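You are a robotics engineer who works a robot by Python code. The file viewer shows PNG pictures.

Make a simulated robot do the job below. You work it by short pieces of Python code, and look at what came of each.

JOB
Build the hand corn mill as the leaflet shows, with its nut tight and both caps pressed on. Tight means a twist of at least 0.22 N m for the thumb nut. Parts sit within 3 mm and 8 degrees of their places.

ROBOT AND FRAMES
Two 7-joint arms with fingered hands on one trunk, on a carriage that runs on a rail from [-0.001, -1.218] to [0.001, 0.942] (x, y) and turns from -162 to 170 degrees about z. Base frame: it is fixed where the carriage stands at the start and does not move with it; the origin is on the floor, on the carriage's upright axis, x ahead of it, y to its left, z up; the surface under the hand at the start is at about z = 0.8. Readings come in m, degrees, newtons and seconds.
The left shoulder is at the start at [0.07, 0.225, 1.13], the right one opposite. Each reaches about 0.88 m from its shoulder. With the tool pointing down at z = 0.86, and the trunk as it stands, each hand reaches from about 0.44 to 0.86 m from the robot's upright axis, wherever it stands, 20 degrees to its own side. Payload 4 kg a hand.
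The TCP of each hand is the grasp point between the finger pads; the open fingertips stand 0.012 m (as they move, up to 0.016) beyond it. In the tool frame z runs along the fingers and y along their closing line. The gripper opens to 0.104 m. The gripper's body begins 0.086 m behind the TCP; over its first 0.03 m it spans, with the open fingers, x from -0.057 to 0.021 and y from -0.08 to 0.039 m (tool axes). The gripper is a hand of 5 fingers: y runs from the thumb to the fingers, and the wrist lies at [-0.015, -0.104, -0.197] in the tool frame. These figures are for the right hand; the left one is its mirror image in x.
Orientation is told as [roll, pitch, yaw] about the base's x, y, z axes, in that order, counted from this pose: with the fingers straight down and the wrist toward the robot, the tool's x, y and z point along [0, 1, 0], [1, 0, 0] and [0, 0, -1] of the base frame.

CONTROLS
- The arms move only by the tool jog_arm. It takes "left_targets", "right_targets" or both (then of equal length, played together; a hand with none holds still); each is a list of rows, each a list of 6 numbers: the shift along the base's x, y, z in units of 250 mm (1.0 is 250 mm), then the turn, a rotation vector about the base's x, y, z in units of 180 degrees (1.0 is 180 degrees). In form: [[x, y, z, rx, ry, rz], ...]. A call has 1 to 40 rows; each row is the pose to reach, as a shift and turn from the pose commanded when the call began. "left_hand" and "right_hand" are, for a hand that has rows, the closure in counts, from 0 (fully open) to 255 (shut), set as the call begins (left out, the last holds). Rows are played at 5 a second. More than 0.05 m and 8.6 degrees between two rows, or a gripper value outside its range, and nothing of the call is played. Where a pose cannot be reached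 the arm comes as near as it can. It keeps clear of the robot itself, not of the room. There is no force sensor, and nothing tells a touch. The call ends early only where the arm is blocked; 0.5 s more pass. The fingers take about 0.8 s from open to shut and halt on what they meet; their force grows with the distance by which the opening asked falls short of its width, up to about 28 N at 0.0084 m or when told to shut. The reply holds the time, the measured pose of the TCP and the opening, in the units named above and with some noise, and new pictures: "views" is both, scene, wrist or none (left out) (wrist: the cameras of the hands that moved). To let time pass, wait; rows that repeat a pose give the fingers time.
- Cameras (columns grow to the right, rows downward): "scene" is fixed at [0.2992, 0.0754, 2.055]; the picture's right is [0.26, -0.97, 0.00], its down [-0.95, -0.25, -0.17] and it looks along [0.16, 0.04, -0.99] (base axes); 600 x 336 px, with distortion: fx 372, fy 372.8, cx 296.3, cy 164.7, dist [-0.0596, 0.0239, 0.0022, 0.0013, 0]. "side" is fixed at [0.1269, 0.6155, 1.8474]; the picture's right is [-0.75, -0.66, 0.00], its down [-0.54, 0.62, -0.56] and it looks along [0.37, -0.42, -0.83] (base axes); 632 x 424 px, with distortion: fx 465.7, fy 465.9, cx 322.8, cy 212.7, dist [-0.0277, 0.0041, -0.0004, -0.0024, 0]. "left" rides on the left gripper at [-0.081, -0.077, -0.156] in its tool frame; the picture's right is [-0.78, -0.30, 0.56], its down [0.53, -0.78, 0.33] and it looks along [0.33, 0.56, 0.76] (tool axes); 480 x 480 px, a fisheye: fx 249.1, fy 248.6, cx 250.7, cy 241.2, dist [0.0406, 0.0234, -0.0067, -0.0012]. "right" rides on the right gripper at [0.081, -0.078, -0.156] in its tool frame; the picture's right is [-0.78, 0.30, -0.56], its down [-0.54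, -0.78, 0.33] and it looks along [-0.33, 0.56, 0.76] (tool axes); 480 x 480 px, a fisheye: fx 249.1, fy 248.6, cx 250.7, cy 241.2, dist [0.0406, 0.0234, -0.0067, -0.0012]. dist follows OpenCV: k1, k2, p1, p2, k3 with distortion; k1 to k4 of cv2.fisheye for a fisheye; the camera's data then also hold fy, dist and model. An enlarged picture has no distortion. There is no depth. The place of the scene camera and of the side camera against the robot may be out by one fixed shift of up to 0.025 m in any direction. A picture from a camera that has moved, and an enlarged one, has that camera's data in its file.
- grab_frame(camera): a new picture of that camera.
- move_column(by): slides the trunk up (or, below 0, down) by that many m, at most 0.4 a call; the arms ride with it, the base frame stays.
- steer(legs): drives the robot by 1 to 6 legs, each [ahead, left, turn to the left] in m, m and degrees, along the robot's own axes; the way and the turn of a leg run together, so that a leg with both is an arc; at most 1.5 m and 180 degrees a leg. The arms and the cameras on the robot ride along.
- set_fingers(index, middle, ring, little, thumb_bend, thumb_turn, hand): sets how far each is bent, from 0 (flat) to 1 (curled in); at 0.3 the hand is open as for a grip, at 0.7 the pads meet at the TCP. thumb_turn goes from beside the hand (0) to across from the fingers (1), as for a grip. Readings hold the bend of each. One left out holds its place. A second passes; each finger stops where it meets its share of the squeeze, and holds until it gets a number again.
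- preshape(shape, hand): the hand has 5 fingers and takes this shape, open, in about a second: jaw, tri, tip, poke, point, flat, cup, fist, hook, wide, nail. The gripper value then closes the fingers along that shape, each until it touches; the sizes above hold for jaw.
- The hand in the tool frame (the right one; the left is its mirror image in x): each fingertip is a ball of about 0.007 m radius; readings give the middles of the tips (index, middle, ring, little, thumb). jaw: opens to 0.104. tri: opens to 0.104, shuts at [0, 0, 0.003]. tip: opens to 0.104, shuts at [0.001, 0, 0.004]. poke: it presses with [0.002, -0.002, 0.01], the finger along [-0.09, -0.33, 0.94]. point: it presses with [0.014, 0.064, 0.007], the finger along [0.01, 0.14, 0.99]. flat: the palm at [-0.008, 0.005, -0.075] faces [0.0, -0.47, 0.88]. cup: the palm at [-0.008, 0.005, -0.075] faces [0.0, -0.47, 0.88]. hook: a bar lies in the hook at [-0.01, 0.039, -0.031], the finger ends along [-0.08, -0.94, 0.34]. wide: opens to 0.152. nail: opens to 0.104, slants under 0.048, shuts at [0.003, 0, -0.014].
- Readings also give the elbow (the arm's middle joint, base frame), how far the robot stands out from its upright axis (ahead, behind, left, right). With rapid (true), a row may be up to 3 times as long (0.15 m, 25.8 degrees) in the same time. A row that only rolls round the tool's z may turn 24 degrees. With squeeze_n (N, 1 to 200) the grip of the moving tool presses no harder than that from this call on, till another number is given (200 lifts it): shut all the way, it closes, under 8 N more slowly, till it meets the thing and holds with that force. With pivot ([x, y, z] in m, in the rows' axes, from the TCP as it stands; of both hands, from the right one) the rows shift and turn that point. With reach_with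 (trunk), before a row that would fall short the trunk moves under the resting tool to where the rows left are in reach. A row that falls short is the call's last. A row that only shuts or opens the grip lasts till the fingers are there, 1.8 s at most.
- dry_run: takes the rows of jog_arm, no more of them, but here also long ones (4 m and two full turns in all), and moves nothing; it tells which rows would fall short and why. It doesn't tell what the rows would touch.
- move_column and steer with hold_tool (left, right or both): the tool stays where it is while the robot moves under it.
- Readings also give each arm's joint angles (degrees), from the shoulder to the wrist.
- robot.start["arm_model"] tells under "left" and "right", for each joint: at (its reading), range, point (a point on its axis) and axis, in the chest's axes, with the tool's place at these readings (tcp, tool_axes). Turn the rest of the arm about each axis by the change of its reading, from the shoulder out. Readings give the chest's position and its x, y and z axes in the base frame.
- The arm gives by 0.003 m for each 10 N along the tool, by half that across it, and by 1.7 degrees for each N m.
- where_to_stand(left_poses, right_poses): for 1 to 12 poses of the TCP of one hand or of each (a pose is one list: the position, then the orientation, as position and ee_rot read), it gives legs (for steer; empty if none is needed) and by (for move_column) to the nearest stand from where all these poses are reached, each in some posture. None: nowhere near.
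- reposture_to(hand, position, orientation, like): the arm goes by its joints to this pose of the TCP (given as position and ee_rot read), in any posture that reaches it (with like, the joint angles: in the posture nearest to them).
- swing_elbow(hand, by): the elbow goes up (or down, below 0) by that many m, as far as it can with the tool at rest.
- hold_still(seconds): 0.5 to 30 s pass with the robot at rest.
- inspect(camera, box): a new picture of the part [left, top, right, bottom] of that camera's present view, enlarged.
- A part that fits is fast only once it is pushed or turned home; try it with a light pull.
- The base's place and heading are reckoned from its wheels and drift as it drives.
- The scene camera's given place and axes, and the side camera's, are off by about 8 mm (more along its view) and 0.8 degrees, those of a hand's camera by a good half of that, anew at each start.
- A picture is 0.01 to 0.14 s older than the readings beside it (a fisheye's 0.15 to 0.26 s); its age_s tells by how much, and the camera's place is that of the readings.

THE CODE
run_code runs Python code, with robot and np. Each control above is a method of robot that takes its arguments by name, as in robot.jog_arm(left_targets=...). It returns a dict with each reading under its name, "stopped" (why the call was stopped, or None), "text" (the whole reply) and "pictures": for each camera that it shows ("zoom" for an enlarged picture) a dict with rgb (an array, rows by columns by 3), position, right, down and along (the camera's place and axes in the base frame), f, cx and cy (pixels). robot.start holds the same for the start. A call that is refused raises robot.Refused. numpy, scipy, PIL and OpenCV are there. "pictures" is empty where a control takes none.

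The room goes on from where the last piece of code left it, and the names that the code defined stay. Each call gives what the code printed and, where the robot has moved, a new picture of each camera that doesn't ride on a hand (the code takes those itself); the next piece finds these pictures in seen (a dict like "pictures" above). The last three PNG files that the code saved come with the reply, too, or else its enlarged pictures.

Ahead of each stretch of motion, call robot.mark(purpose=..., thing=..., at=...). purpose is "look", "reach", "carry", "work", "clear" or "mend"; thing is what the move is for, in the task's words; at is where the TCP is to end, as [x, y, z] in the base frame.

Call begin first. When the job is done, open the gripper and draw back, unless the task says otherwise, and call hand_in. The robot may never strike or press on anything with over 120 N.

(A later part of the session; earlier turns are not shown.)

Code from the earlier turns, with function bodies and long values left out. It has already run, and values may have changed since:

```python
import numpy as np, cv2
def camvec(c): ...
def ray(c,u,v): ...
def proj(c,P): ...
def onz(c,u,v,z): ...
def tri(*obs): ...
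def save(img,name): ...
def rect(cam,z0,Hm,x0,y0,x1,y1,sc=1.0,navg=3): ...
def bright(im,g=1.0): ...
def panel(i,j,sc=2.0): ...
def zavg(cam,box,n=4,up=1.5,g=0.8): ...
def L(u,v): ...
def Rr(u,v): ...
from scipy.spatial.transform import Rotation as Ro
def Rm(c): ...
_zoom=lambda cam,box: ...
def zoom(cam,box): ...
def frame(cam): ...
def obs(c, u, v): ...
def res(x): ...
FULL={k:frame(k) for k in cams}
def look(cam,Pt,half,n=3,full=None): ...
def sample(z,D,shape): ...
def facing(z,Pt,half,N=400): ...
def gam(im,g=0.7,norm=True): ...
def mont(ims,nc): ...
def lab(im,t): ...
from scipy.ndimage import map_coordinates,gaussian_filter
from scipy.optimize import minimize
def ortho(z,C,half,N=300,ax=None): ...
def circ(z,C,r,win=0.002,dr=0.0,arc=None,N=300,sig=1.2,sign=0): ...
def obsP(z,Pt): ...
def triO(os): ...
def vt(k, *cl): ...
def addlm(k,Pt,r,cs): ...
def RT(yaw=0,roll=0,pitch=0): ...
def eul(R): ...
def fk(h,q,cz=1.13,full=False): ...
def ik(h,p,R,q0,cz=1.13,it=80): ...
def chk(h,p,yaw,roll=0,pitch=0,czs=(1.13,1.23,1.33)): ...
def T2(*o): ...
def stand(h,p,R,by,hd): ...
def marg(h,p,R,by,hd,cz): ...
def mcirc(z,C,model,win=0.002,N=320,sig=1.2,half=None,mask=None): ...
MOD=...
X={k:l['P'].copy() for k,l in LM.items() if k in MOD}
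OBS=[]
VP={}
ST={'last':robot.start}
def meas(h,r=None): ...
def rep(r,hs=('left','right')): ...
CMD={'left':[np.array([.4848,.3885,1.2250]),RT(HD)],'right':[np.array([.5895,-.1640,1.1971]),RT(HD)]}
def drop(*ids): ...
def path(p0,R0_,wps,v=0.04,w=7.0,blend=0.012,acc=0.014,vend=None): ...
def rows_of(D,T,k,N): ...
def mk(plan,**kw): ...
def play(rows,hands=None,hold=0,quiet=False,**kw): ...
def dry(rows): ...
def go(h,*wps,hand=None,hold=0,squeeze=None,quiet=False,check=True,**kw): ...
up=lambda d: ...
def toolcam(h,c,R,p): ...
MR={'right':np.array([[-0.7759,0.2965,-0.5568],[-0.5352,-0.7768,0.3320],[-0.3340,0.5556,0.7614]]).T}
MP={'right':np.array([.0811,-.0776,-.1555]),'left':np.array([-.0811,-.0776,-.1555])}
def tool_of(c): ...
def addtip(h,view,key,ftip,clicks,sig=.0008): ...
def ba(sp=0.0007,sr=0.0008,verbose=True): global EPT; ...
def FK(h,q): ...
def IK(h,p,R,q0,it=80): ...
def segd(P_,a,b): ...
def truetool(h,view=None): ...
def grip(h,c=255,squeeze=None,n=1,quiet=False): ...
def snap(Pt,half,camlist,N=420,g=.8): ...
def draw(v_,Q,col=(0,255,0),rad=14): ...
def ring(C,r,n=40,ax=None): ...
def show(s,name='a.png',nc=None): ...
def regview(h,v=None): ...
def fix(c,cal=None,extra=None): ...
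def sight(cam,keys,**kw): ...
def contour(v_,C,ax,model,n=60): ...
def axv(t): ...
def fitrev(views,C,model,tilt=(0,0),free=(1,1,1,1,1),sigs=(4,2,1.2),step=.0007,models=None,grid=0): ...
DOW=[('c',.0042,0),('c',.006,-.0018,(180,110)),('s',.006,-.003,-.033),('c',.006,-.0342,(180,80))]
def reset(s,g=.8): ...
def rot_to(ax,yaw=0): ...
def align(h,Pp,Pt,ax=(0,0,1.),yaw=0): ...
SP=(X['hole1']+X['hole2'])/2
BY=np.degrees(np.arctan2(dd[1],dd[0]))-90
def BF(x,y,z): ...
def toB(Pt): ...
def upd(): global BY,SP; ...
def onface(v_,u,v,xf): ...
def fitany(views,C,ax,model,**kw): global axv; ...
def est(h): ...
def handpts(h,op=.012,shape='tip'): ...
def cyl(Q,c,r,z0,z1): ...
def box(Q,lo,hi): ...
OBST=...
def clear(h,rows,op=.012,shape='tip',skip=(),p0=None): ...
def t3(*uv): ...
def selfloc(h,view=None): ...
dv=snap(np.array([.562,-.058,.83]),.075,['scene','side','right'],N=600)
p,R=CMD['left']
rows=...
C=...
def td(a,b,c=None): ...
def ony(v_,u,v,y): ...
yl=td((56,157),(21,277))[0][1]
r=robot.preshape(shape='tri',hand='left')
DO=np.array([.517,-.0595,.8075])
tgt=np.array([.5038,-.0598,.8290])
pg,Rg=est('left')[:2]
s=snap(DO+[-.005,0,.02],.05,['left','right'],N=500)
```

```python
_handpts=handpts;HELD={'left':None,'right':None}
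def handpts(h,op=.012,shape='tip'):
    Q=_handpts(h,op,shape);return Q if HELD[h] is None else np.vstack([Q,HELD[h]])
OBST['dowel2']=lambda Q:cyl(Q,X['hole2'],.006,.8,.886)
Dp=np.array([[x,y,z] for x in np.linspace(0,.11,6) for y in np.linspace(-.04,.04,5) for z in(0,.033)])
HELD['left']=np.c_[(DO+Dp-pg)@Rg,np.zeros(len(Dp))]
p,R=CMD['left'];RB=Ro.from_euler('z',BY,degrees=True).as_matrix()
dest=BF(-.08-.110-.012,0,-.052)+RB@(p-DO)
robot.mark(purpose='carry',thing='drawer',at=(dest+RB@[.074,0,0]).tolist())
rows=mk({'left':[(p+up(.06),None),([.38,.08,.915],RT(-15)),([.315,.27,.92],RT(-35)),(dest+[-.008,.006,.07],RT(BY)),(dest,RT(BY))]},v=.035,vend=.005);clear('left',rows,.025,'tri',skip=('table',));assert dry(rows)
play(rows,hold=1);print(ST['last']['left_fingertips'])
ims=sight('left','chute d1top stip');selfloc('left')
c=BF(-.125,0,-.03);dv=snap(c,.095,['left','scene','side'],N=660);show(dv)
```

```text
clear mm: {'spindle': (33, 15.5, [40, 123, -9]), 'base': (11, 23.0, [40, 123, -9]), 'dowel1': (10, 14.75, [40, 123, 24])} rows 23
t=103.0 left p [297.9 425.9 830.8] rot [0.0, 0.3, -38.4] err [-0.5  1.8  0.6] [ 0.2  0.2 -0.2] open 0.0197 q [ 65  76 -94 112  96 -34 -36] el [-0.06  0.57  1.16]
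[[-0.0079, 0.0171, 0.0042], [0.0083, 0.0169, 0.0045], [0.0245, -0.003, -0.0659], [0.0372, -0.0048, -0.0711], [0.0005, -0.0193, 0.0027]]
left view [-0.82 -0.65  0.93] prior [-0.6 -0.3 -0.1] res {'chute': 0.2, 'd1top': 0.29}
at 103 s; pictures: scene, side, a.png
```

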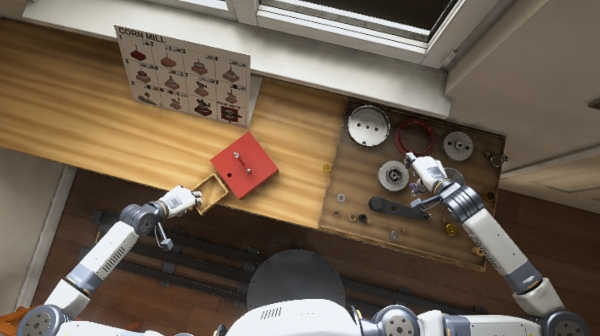

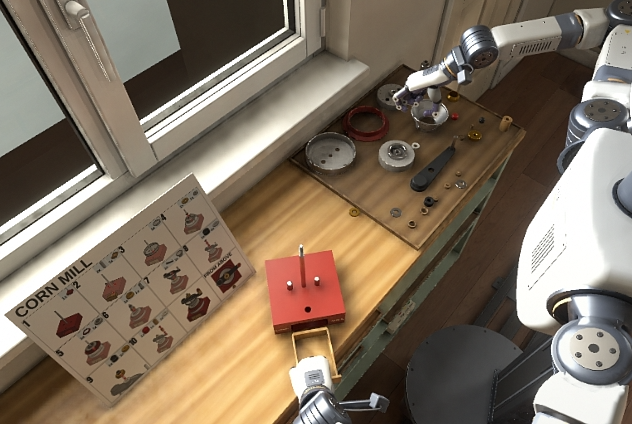

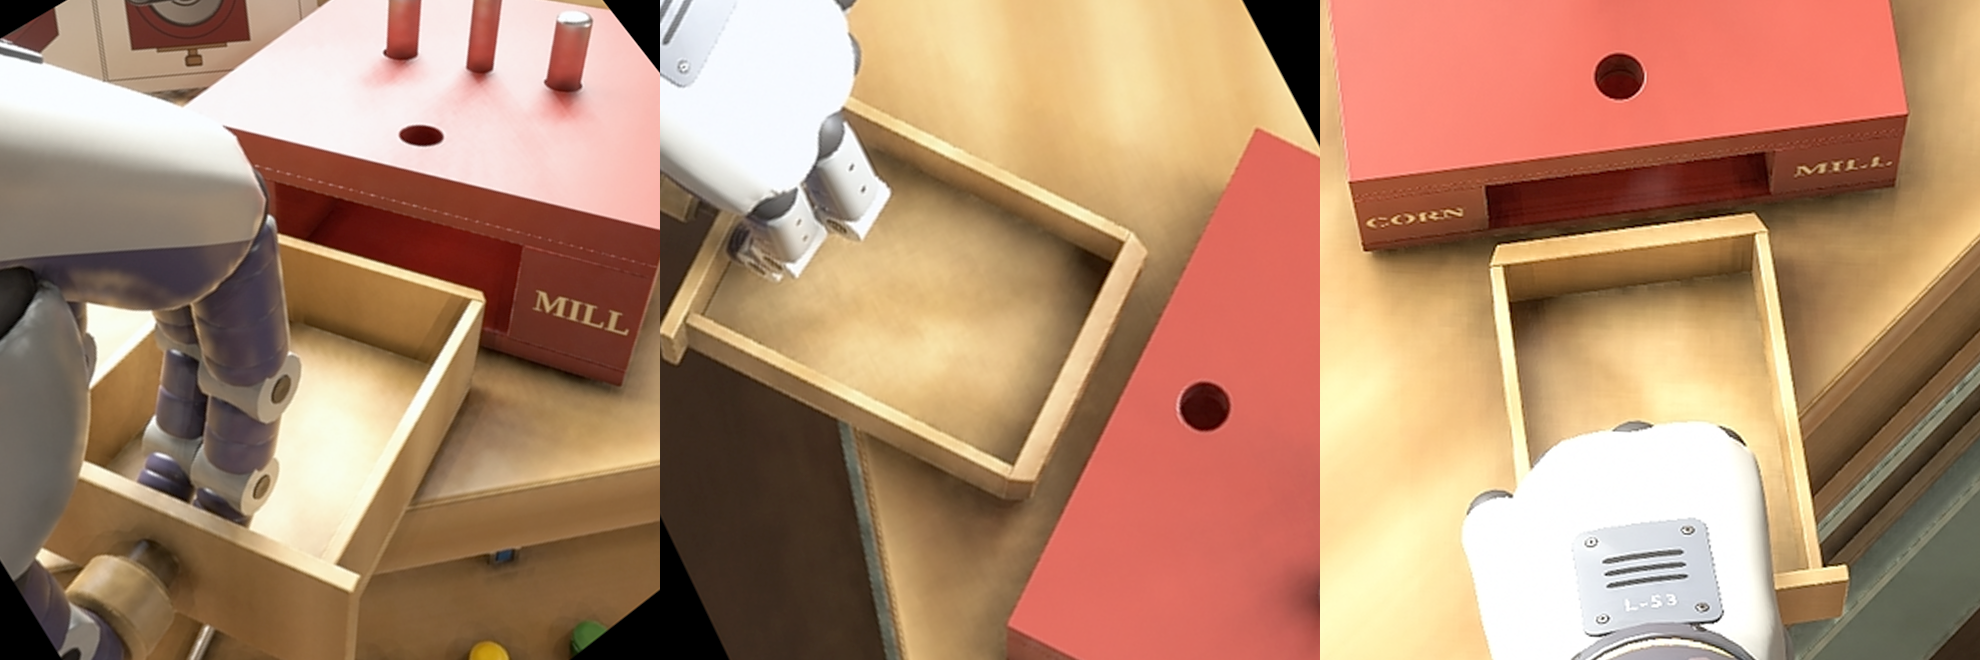

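```python
def tb(**kw):
    Q,e=tri(*[(dv[k],*v) for k,v in kw.items()]);return np.round(toB(Q)*1e3,1),e
print('open TR',tb(left=(523,245),side=(452,152)),'BR',tb(left=(509,333),side=(448,194)),'TL',tb(left=(273,181),side=(165,186)))
for k,uv in(('left',(523,245)),('left',(509,333)),('left',(273,181)),('side',(452,152)),('side',(448,194)),('side',(165,186)),('side',(169,228))): print(k,np.round(onface(dv[k],*uv,-.08)*1e3,1))
print('base corners',tb(scene=(596,128),side=(30,181)),tb(scene=(348,627),side=(587,113)))
def fitwire(views,segs,p,R,free=(1,)*6,sigs=(3,1.5,1.0),step=.0006):
    x=np.zeros(6);fr=np.array(free,bool);sc_=np.array([step]*3+[step/.06]*3)
    def ptsT(k):
        Q=[];T=[]
        for a,b,vs in segs:
            if vs is None or k in vs:
                a=np.array(a,float);b=np.array(b,float);n=max(4,int(np.linalg.norm(b-a)/.002));Q.append(np.linspace(a,b,n));T.append(np.tile((b-a)/np.linalg.norm(b-a),(n,1)))
        return np.vstack(Q),np.vstack(T)
    PT={k:ptsT(k) for k in views}
    for sig in sigs:
        G={}
        for k,v_ in views.items():
            g=np.sqrt(v_['rgb'].astype(float)+4);G[k]=([gaussian_filter(g[...,i],sig,order=(0,1))*sig for i in range(3)],[gaussian_filter(g[...,i],sig,order=(1,0))*sig for i in range(3)])
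        def score(y):
            xx=x.copy();xx[fr]+=y*sc_[fr];RR=Ro.from_rotvec(xx[3:]).as_matrix()@R;tot=0
            for k,v_ in views.items():
                Q=p+xx[:3]+PT[k][0]@RR.T;T=PT[k][1]@RR.T;gx,gy=G[k];uv=proj(v_,Q);tt=proj(v_,Q+T*1e-4)-uv;tt/=np.linalg.norm(tt,axis=1,keepdims=True)+1e-12
                m=np.stack([map_coordinates(gx[i],uv.T[::-1],order=1)*tt[:,1]-map_coordinates(gy[i],uv.T[::-1],order=1)*tt[:,0] for i in range(3)])
                tot+=np.sqrt(np.sqrt((m**2).sum(0))+.03).mean()
            return -tot
        nf=fr.sum();o=minimize(score,np.zeros(nf),method='Nelder-Mead',options=dict(initial_simplex=np.vstack([np.zeros(nf),np.eye(nf)*sig/3]),xatol=.02,fatol=1e-4,maxfev=800));x[fr]+=o.x*sc_[fr]
    RR=Ro.from_rotvec(x[3:]).as_matrix()@R
    for k,v_ in views.items(): draw(v_,p+x[:3]+PT[k][0]@RR.T,rad=10)
    return p+x[:3],RR
print('rearR',tb(left=(481,302),scene=(345,480),side=(447,232)),'rearL',tb(scene=(469,232),side=(171,267)),'plate inR',tb(left=(361,575),scene=(17,341),side=(525,565)))
```

```text
open TR (array([-80.7, -41.8, -15.5]), [0.0004, 0.0004]) BR (array([-80.6, -41.9, -49.8]), [0.0007, 0.0007]) TL (array([-80.8,  42. , -15.1]), [0.0001, 0.0001])
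left [-80.  -42.  -15.8]
left [-80.  -42.5 -50. ]
left [-80.   42.5 -15.7]
side [-80.  -41.6 -17.8]
side [-80.  -41.5 -52.1]
side [-80.   41.9 -16.9]
side [-80.   42.2 -52. ]
base corners (array([-80.1,  79.7,   0.2]), [0.0001, 0.0001]) (array([-79.5, -80. ,  -1.2]), [0.0, 0.0])
rearR (array([-101.2,  -37.6,  -24.6]), [0.0008, 0.0011, 0.0006]) rearL (array([-101.4,   43. ,  -26.4]), [0.0, 0.0]) plate inR (array([-202.8,  -44.7,  -20. ]), [0.0008, 0.0006, 0.0012])
at 103 s; pictures: none, as the robot has not moved
```

```python
W_=.0402;Hh=.033
DSEG=[((.0,-W_,Hh),(.1025,-W_,Hh),None),((.0,-W_+.004,Hh),(.1025,-W_+.004,Hh),None),((.045,W_,Hh),(.1025,W_,Hh),('scene','side')),((.045,W_-.004,Hh),(.1025,W_-.004,Hh),('scene','side')),
 ((.1025,-.036,Hh),(.1025,.03,Hh),None),((0,-.047,.0355),(0,-.02,.0355),None),((-.005,-.047,.0355),(-.005,-.02,.0355),None),((.01,-W_,0),(.1025,-W_,0),('left',)),((-.005,-.047,.01),(-.005,-.047,.035),('left',))]
reset(dv);R_in=RB@Ro.from_euler('y',1.3,degrees=True).as_matrix()
pD,RD=fitwire(dv,DSEG,BF(-.2035,.0026,-.056),R_in)
print(toB(pD)*1e3,Ro.from_matrix(RB.T@RD).as_euler('xyz',degrees=True));show(dv)
```

```text
[-204.9415    2.3157  -52.6053] [1.1854 2.4045 0.4975]
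at 103 s; pictures: a.png
```

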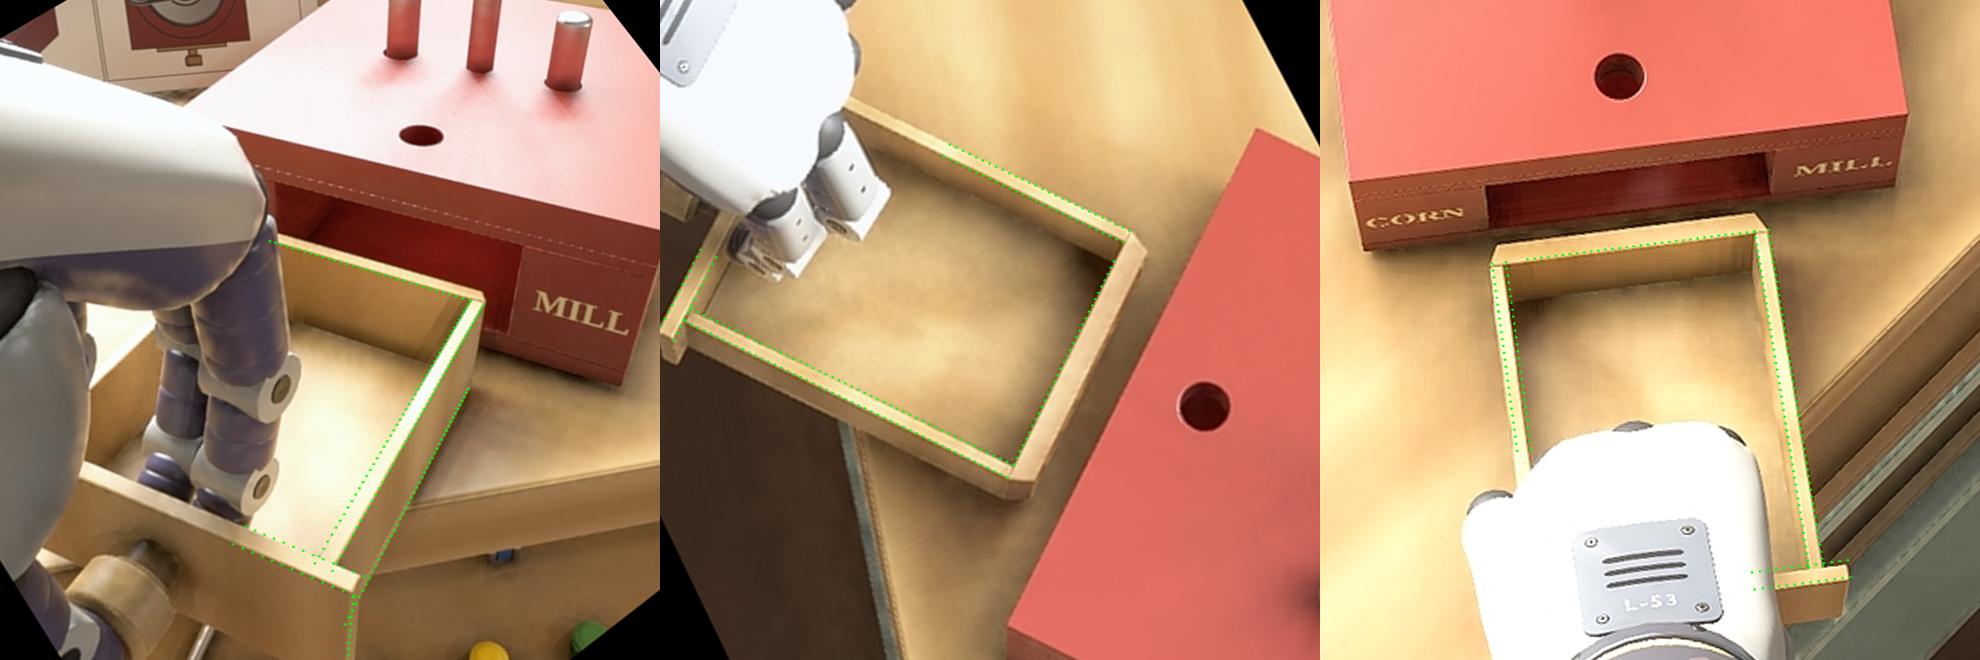

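```python
p,R=CMD['left']
rear=BF(-.1018,.0029,-.0246);dR=RB@Ro.from_euler('xyz',[0,-1.9,-.3],degrees=True).as_matrix()@RB.T
def drawer_at(x): return BF(x,0,-.0164)+dR@(p-rear),dR@R
go('left',drawer_at(-.095),drawer_at(-.068),v=.007,w=3,blend=.002,hold=1)
print(ST['last']['left_fingertips'])
c=BF(-.10,0,-.03);dv=snap(c,.07,['left','scene','side'],N=560);show(dv)
print(toB(mcirc(look('scene',X['chute'],.015),X['chute'],MOD['chute'],.004)[0])*1e3,toB(X['chute'])*1e3)
```

```text
t=104.6 left p [321.6 400.9 835.3] rot [-0.1, -2.1, -38.3] err [-2.1 -0.3  0.6] [-0.2 -0.1  0.2] open 0.0197 q [ 65  72 -93 112  92 -32 -31] el [-0.04  0.57  1.16]
[[-0.0079, 0.0171, 0.0042], [0.0083, 0.0169, 0.0045], [0.0245, -0.003, -0.0659], [0.0372, -0.0048, -0.0711], [0.0005, -0.0193, 0.0027]]
[-58.1677  -0.0016   0.0187] [-58.188    0.0317   0.0187]
at 105 s; pictures: scene, side, a.png
```

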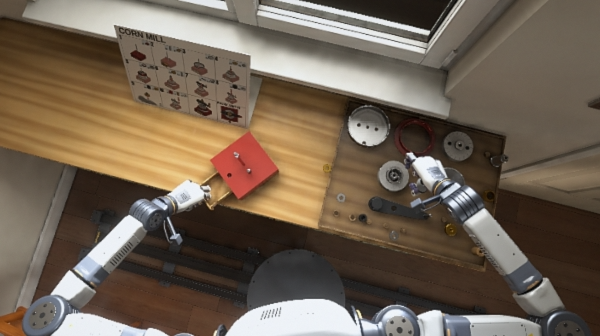

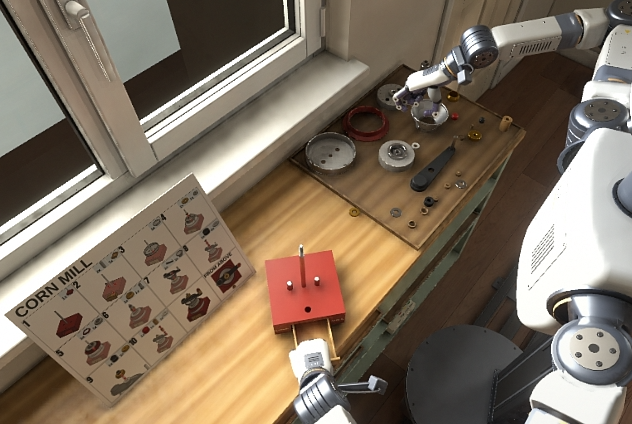

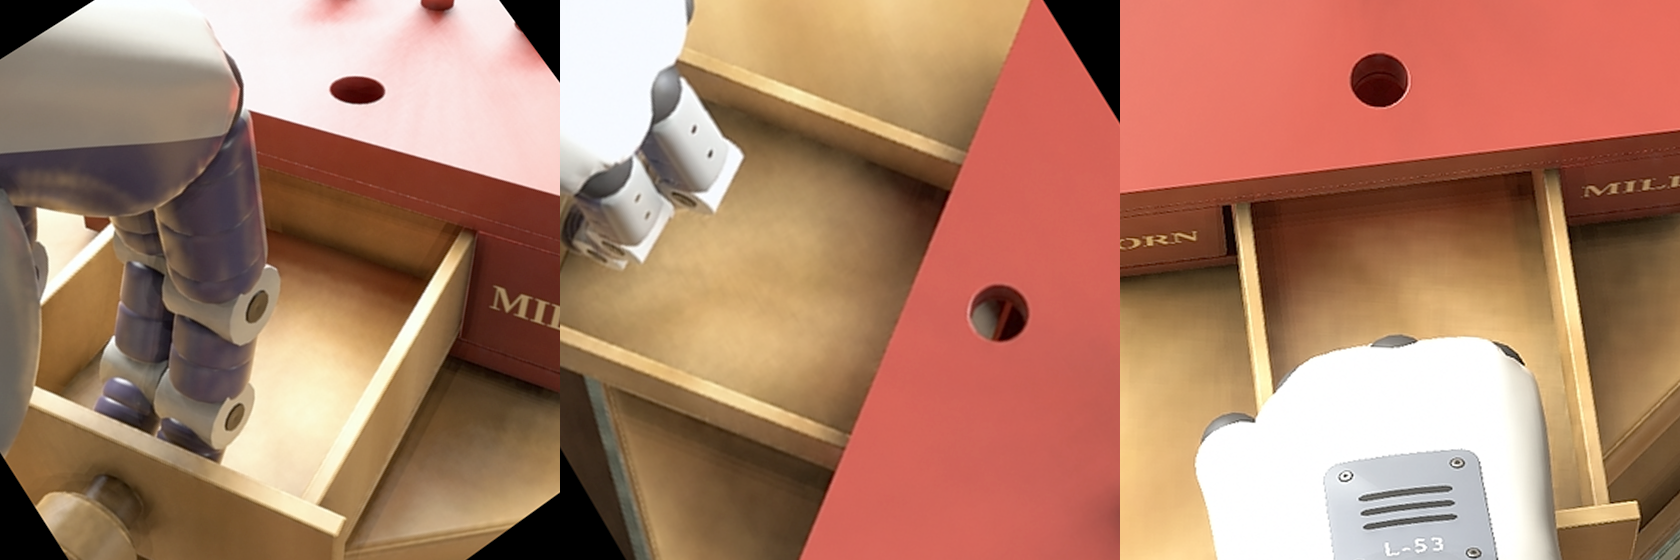

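```python
pp,RR=drawer_at(-.020);pp=pp+RB@[0,.001,0]
go('left',(pp,RR),v=.015,hold=0,check=False)
play({'left':np.zeros((2,6))},{'left':160},quiet=True)
robot.mark(purpose='work',thing='drawer',at=BF(-.12,0,-.03).tolist())
Rp=RT(BY,0,-30)
knobx=-.020-.1025-.0255
go('left',(pp+up(.034),None),(BF(knobx-.02,0,.008),RT(BY,0,-12)),blend=.004,v=.025,quiet=True)
go('left',(BF(knobx-.032,0,-.008),Rp),(BF(knobx-.026,0,-.031),Rp),hand=245,blend=.004,v=.02,hold=1)
print(ST['last']['left_fingertips'])
c=BF(knobx,0,-.03);dv=snap(c,.05,['left','scene'],N=500);show(dv)
```

```text
t=105.8 left p [362.7 372.6 833.8] rot [-0.1, -2.1, -38.3] err [ 0.7  0.3 -0.9] [-0.2 -0.1  0.2] open 0.0197 q [ 66  65 -93 109  86 -33 -22] el [0.01 0.57 1.14]
t=110.8 left p [331.2 400.3 829.9] rot [0.1, -30.0, -38.4] err [0.3 1.5 0.2] [ 0.1 -0.1 -0.1] open 0.0077 q [  26   73  -61  102  160  -27 -108] el [-0.09  0.55  1.11]
[[-0.0079, 0.0087, 0.0036], [0.0088, 0.0079, 0.0028], [0.0253, -0.0069, -0.0561], [0.0364, -0.009, -0.0624], [-0.0009, -0.0049, 0.0006]]
at 111 s; pictures: scene, side, a.png
```

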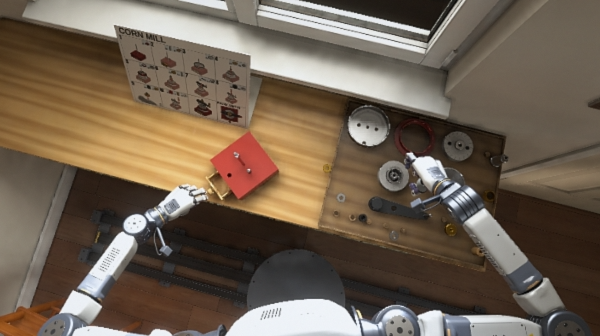

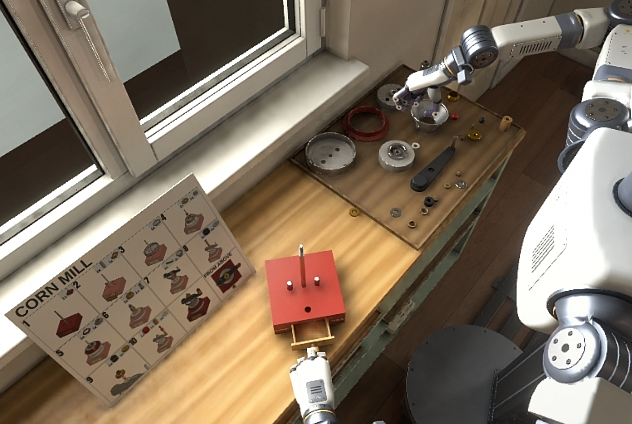

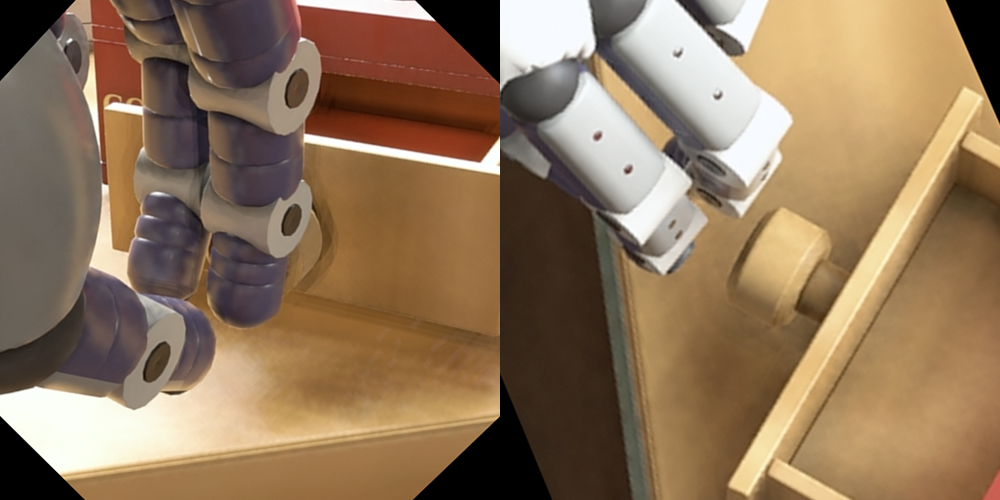

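```python
p,R=CMD['left']
go('left',(p+RB@[.048,-.001,0],RT(BY,0,-27)),v=.012,vend=.003,hold=1)
def plate_gap():
    c=BF(-.085,0,-.015);z=look('scene',c,.055);im=ortho(z,c,.05,500,ax=(RB[:,0],RB[:,1]));return gam(im)
im=plate_gap().copy()
for x in(-.08,-.085): 
    v=int(249.5-(x+.085)/.0002);im[v,::6]=(0,255,0)
dv=snap(BF(-.085,-.04,-.03),.03,['left'],N=500)
save(np.hstack([im,dv['left']['vis']]),'a.png')
```

```text
t=112.5 left p [367.1 368.5 831.1] rot [0.3, -27.1, -38.3] err [-0.9  0.1  1.4] [ 0.1 -0.2  0.1] open 0.0031 q [ 36  68 -68 104 140 -21 -87] el [-0.05  0.55  1.09]
at 112 s; pictures: scene, side, a.png
```

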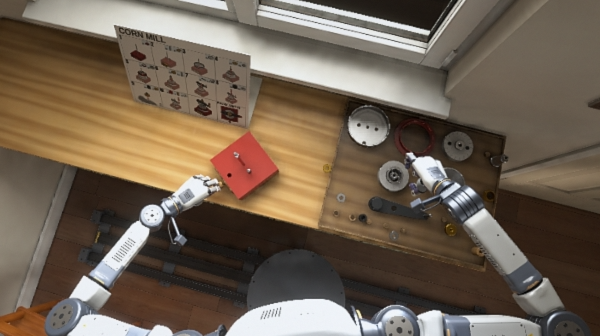

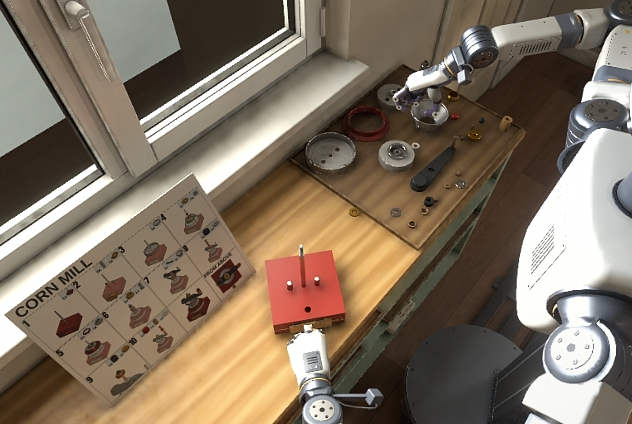

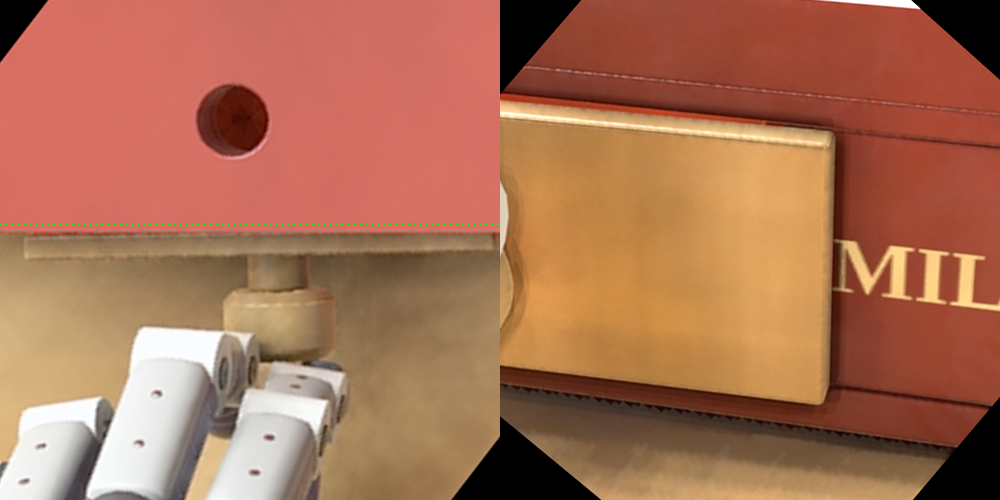

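```python
HELD['left']=None
p,R=CMD['left']
go('left',(p+RB@[.0025,0,0],None),v=.002,hold=1,check=False)
Rk=RT(-55,0,-18);pk=np.array([.40,.53,1.10])-Rk@MP['left'];print(pk)
fake=dict(FULL['left']);fake['position']=np.array([.40,.53,1.10]);fake['right'],fake['down'],fake['along']=(Rk@MR['left']).T
print(proj(fake,[X['stip'],SP,SP+up(.22),BF(0,-.1,.15),BF(-.08,.08,0)]))
robot.mark(purpose='clear',thing='drawer',at=pk.tolist())
p,R=CMD['left']
rows=mk({'left':[(p+RB@[-.025,.005,.02],None),([.39,.45,.92],RT(-45,0,-22)),(pk,Rk)]});clear('left',rows,.01,'tri');assert dry(rows)
play(rows,hold=1)
im=plate_gap().copy()
for x in(-.08,-.085): 
    v=int(249.5-(x+.085)/.0002);im[v,::6]=(0,255,0)
ims=sight('left','chute d1top d2top stip')+sight('scene','chute stip',win=.002,minq=1.3)+sight('side','chute stip d2top',win=.002,minq=1.3)
save(np.vstack([mont(ims,9)[:,:1530],np.hstack([im,cv2.resize(frame('left')['rgb'],(500,500)),np.zeros((500,530,3),np.uint8)])]),'a.png')
```

```text
t=113.5 left p [369.4 367.6 830.2] rot [0.2, -27.1, -38.3] err [-0.6  0.8  0.5] [ 0.1 -0.2  0. ] open 0.0049 q [ 36  68 -68 104 140 -20 -87] el [-0.05  0.56  1.09]
[0.5363 0.4767 0.9761]
[[333.7534  64.7033]
 [396.2072 194.5594]
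 [309.1104  26.6737]
 [402.8532  44.2792]
 [403.062  272.7277]]
clear mm: {'base': (21, 0.0, [-8, 26, -23]), 'table': (14, 0.0, [0, -10, 3])} rows 10
t=116.0 left p [535.1 476.7 975. ] rot [-0.1, -18.2, -55.1] err [-1.2  0.  -1.1] [-0.2 -0.  -0.1] open 0.0052 q [ 73  39 -66  50 125 -74 -77] el [0.15 0.52 1.13]
at 116 s; pictures: scene, side, a.png
```

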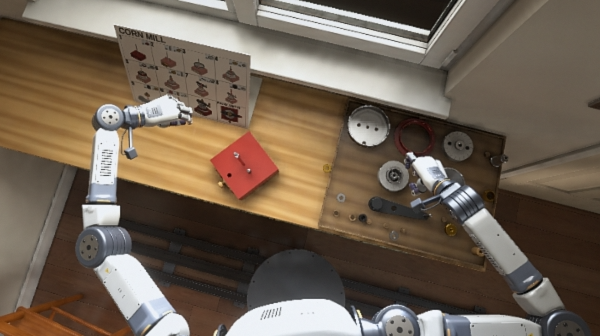

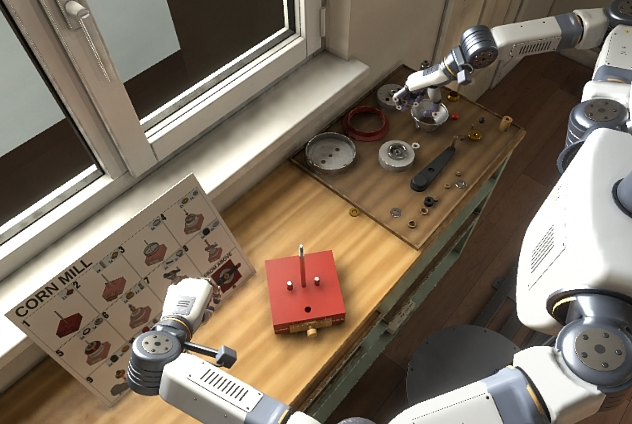

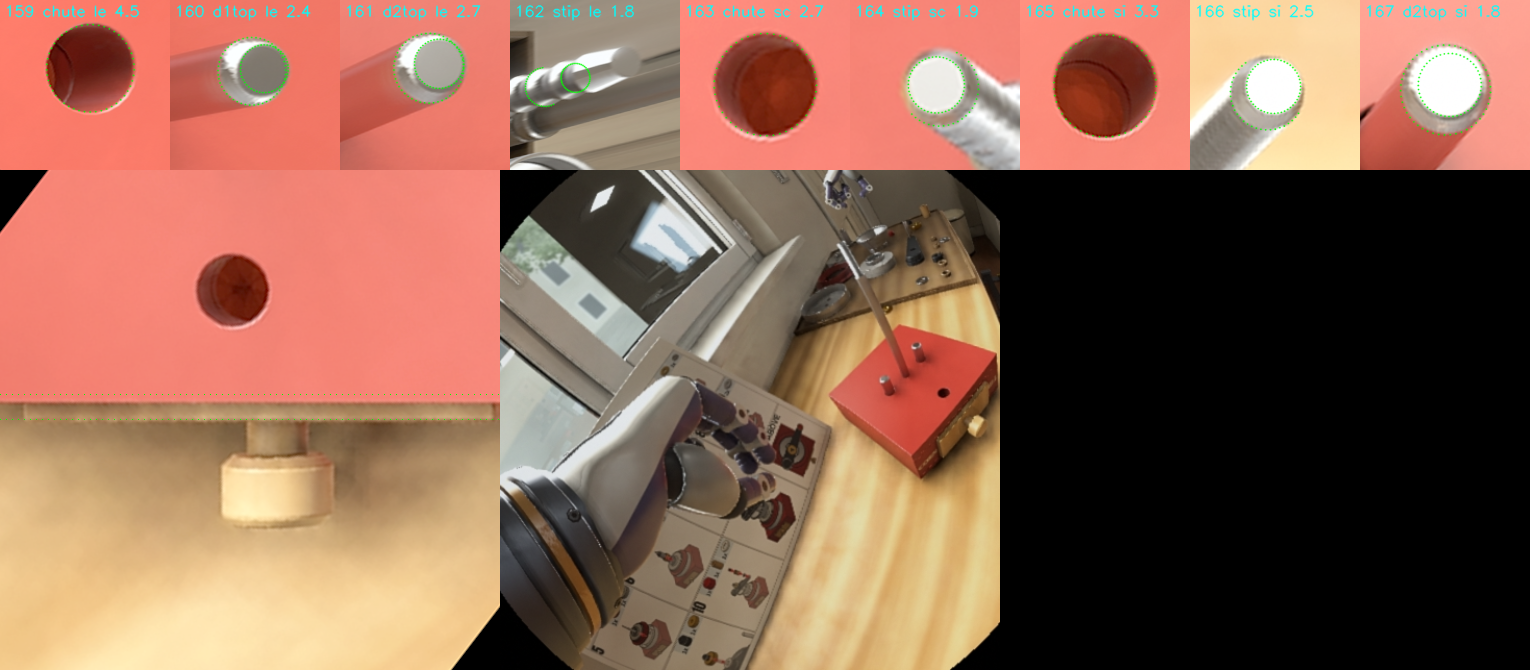

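```python
vPark=OBS[159]['view'];drop(162)
sl=snap(X['stip']+up(-.004),.012,['left'],N=400)
STIP=[('c',.0028,0),('s',.004,-.003,-.02)]
C,_=fitrev(sl,X['stip'],STIP,free=(1,0,1,0,0),sigs=(5,2,1.2),step=.0004,grid=.003)
o=obsP(sl['left']['src'],C);o.update(k='stip',ep=1,view=vPark,id=len(OBS),ok=True);OBS.append(o)
ba(verbose=False);upd();print(VP[vPark]*1e3,SP,BY,X['stip'],X['d1top']-X['hole1'],X['d2top']-X['hole2'])
LOCK={'left':fix(frame('left'))}
_fix=fix
def fix(c,cal=None,extra=None):
    if 'src' in c: return c
    if c['name'] in LOCK:
        o=dict(c)
        for k in('position','right','down','along'): o[k]=LOCK[c['name']][k]
        return o
    return _fix(c)
ims=sight('right','ph0 ph1 ph2 utop white crankw wash1 spacer');selfloc('right')
pv=snap(X['ph0']+up(.008),.08,['scene','side','right'],N=560)
for r_ in(.0705,.068):
    for zt in(.020,):
        for v_ in pv.values(): draw(v_,ring(X['ph0']+up(zt),r_,60),rad=10)
for v_ in pv.values(): draw(v_,ring(X['ph0']+up(-.003),.0705,60),(255,255,0),rad=10)
show(pv);print(X['ph0'])
sv=snap(np.array([.75,-.27,.97]),.09,['scene','side','right'],N=400);show(sv,'b.png')
```

```text
rms mm 0.277 bad []
scene [ 6.35 -4.84  8.87] [ 0.281 -0.048  0.705] +- [1.5 1.5 1.2]
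side [-1.51  0.64 24.09] [-0.06   0.073 -0.168] +- [1.2 1.3 1.2]
left [ 0.66 -1.29 -3.49] [ 0.246  0.247 -0.133] +- [0.5 0.5 0.6]
right [ 0.03  2.17 -9.88] [ 0.053 -0.028  0.356] +- [0.4 0.5 0.6]
[-1.5829 -0.4317 -1.4402  0.3858  0.6181 -0.3278] [0.468  0.2911 0.8612] -38.26588094378015 [0.4678 0.2906 1.0403] [0.0001 0.0001 0.0243] [-0.     -0.0004  0.0248]
right view [ 0.68 -1.07 -0.89] prior [ 0.3  0.2 -0.8] res {'ph0': 0.06, 'ph1': 0.02, 'ph2': 0.06, 'utop': 0.09, 'white': 0.16, 'crankw': 0.05, 'wash1': 0.2, 'spacer': 0.12}
[ 0.7047 -0.0779  0.8095]
at 116 s; pictures: a.png, b.png
```

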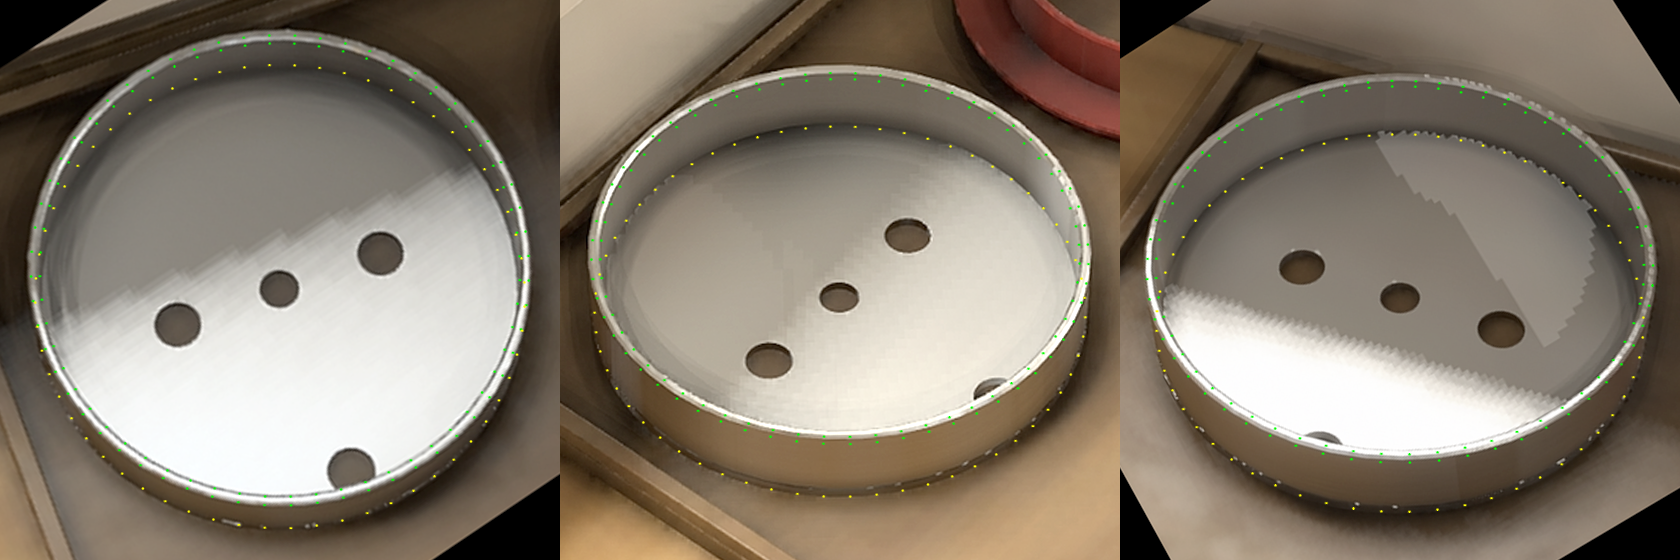

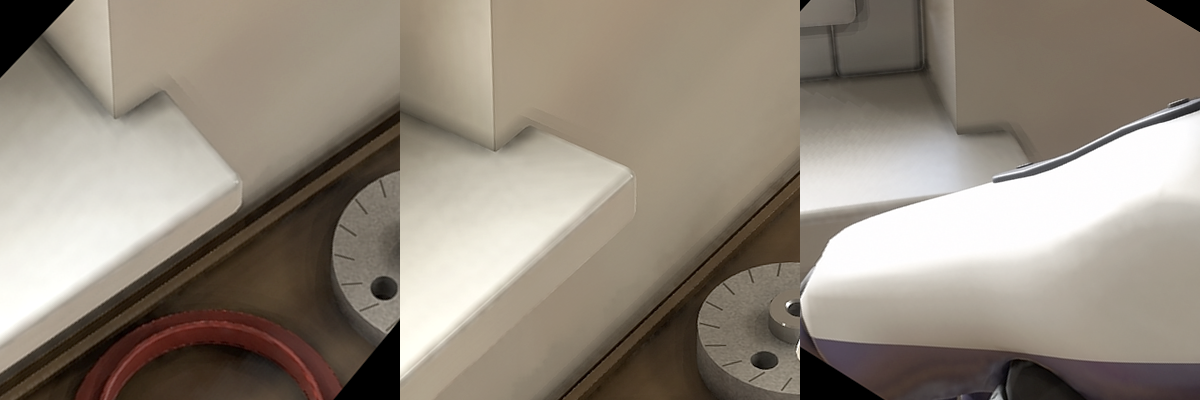

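```python
sc_,e=tri((sv['scene'],241,180),(sv['side'],234,174));wc,e2=tri((sv['scene'],116,118),(sv['side'],95,151));sb,_=tri((sv['scene'],242,205),(sv['side'],236,215));print(sc_,e,wc,e2,sb)
OBST['sill']=lambda Q:box(Q,[sc_[0]-.002,sc_[1]-.002,sb[2]-.005],[.9,1.,sc_[2]+.002]);OBST['wall']=lambda Q:wc[0]-Q[:,0]
TZ=.8068
OBST['tray']=lambda Q:box(Q,[.335,-.56,.7],[.79,.012,TZ])
PARTS={'pan':((.7047,-.0779),.072,.833),'ring':((.704,-.239),.072,.835),'lower':((.712,-.386),.05,.842),'upper':((.5575,-.194),.05,.843),'hopper':((.567,-.365),.056,.862),'sleeve':((.695,-.522),.018,.887),'crankpin':((.454,-.323),.005,.87),'crankw':((.454,-.16),.025,.831),'grip':((.385,-.511),.014,.85)}
for k,(c,r_,zt) in PARTS.items(): OBST['p_'+k]=(lambda c,r_,zt:lambda Q:cyl(Q,c,r_,.8,zt))(c,r_,zt)
PS=65;u=np.array([np.cos(np.radians(PS)),np.sin(np.radians(PS)),0]);Rg=RT(PS,0,-20)
rim=X['ph0']-u*.0703;rim[2]=.8215
tgt=rim-Rg@np.array([0,.0,.0035]);print(tgt)
rows=mk({'right':[(tgt+up(.075)-u*.02,Rg),(tgt+up(.025),Rg),(tgt,Rg)]},vend=.004,blend=.006);clear('right',rows,.03,'tri',skip=('p_pan',));print(dry(rows))
dR=Ro.from_euler('z',BY,degrees=True).as_matrix();pm=SP+up(.003)+dR@(tgt-X['ph0'])
for p_,R_ in((tgt,Rg),(pm,dR@Rg),(pm+up(.2),dR@Rg)):
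    q,e,m,el=IK('right',p_,R_,[45,50,-60,110,40,-70,80]);print(np.round(q),round(e,4),round(m),el)
```

```text
[ 0.7445 -0.2894  0.9746] [0.0, 0.0] [ 0.8025 -0.2625  0.979 ] [0.0001, 0.0001] [ 0.7436 -0.2898  0.9509]
[ 0.6745 -0.1427  0.8248]
clear mm: {'table': (7, 13.0, [0, -20, 3]), 'sill': (18, 10.0, [-46, 26, -80]), 'tray': (0, 13.0, [0, -20, 3]), 'p_ring': (-7, 13.0, [0, -34, -26]), 'p_upper': (31, 13.0, [0, -40, -45])} rows 13
True
[ 16.  56. -21.  78. 109. -46. -66.] 0.0 55 [ 0.3226 -0.4115  1.0271]
[ 32.   6. -71. 110. -20. -92.  65.] 0.0 23 [ 0.3273 -0.1254  0.9249]
[ 113.    4. -104.  119.   51.  -90.  115.] 0.0 25 [ 0.444  -0.0695  1.3394]
at 116 s; pictures: scene, side
```

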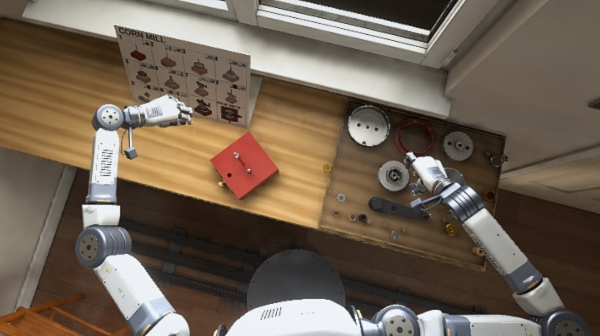

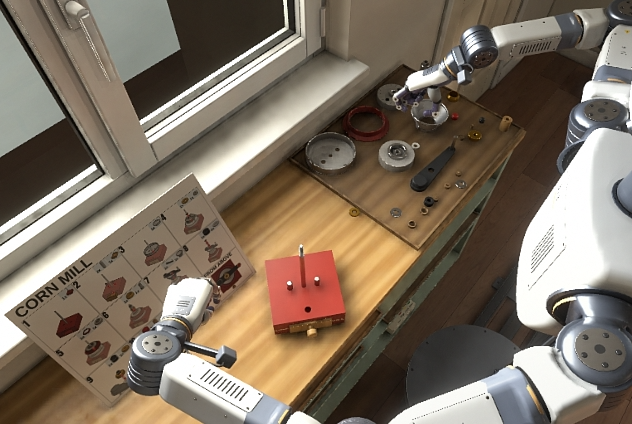

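```python
OBST['p_ring']=lambda Q:np.minimum(cyl(Q,(.704,-.239),.057,.8,.835),cyl(Q,(.704,-.239),.072,.8,.816))
PS=57;u=np.array([np.cos(np.radians(PS)),np.sin(np.radians(PS)),0]);Rg=RT(PS,0,-20)
rim=X['ph0']-u*.0703;rim[2]=.8222
tgt=rim-Rg@np.array([0,.0,.0035])
robot.mark(purpose='reach',thing='pan',at=tgt.tolist())
r=robot.preshape(shape='tri',hand='right');ST['last']=r
rows=mk({'right':[(tgt+up(.075)-u*.02,Rg),(tgt+up(.025),Rg),(tgt,Rg)]},vend=.004,blend=.006);clear('right',rows,.022,'tri',skip=('p_pan',));assert dry(rows)
play(rows,{'right':200},hold=1)
print((est('right')[0]-tgt)*1e3)
s=snap(rim,.035,['right','side'],N=450);show(s)
```

```text
clear mm: {'table': (9, 12.0, [0, -16, 3]), 'sill': (30, 9.0, [-46, 26, -73]), 'tray': (2, 12.0, [0, -16, 3]), 'p_ring': (15, 12.0, [0, -27, -14]), 'p_upper': (19, 12.0, [0, -38, -45])} rows 12
t=120.0 right p [ 664.  -134.6  826.5] rot [0.1, -19.9, 56.6] err [-1.8  3.2  1. ] [-0.   0.1 -0.4] open 0.0225 q [ 47  73 -75  88 143 -17 -74] el [ 0.35 -0.44  1.13]
[-1.4199  2.7466  0.8518]
at 120 s; pictures: scene, side, a.png
```

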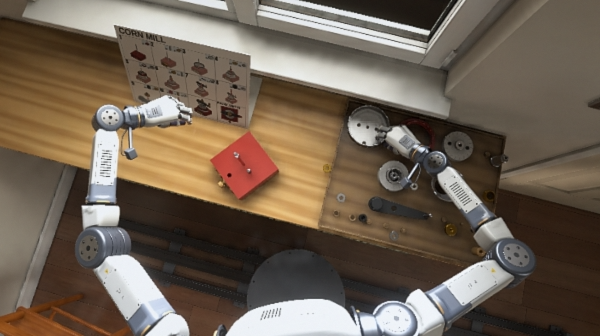

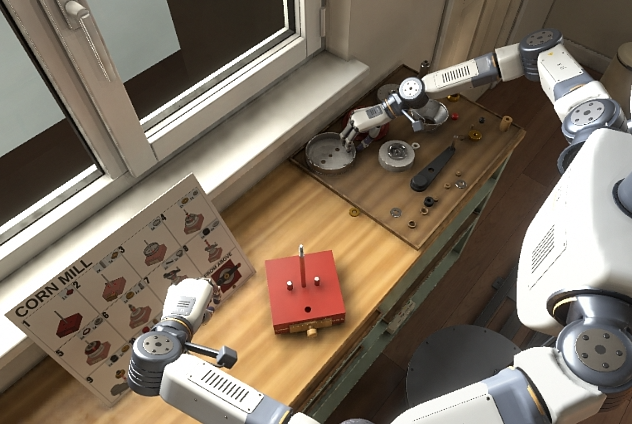

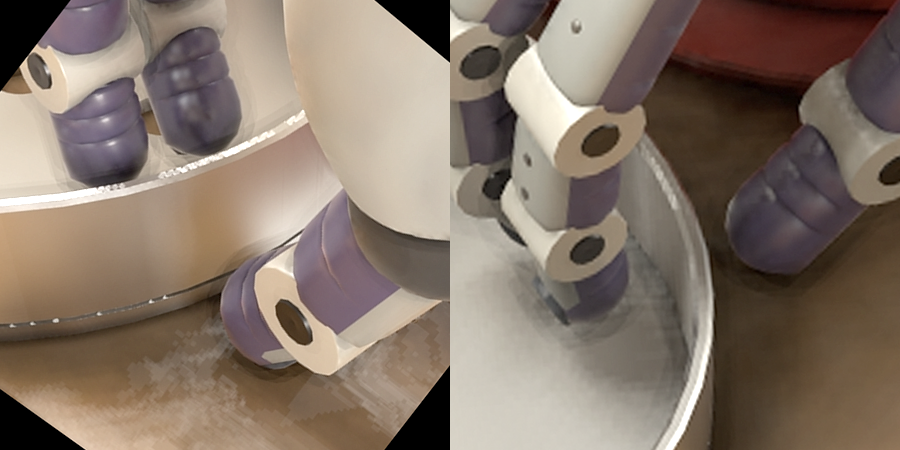

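```python
grip('right',255,200,n=3)
p,R=CMD['right']
robot.mark(purpose='carry',thing='pan',at=(SP+up(.018)+dR@(tgt-X['ph0'])).tolist())
go('right',(p+up(.02),None),(p+[-.02,.0,.05],None),v=.015,hold=1,blend=.005)
print(ST['last']['right_fingertips'])
c=X['ph0']+[-.02,0,.055];pv=snap(c,.085,['right','side','scene'],N=560)
for v_ in pv.values(): draw(v_,ring(X['ph0']+[-.02,0,.073],.0715,60),rad=10)
show(pv)
```

```text
t=122.6 right p [ 665.9 -137.7  825.7] rot [0.1, -19.8, 56.7] err [0.1 0.1 0.2] [-0.1  0.2 -0.3] open 0.0001 q [ 46  73 -75  88 143 -17 -74] el [ 0.35 -0.44  1.13]
  tips [0.0078, 0.0066, 0.0042] [0.0005, -0.0063, 0.0017] [0.7, 0.7, 1.0, 1.0, 0.7, 1.0]
t=124.0 right p [ 645.1 -139.6  875.8] rot [0.0, -20.1, 57.2] err [-0.7 -1.8  0.3] [ 0.1 -0.1  0.2] open 0.0001 q [ 53  80 -79  97 135 -16 -63] el [ 0.34 -0.46  1.16]
[[0.0078, 0.0066, 0.0042], [-0.0094, 0.0057, 0.0037], [-0.0255, -0.0054, -0.0658], [-0.0371, -0.0052, -0.0697], [0.0005, -0.0063, 0.0017]]
at 124 s; pictures: scene, side, a.png
```

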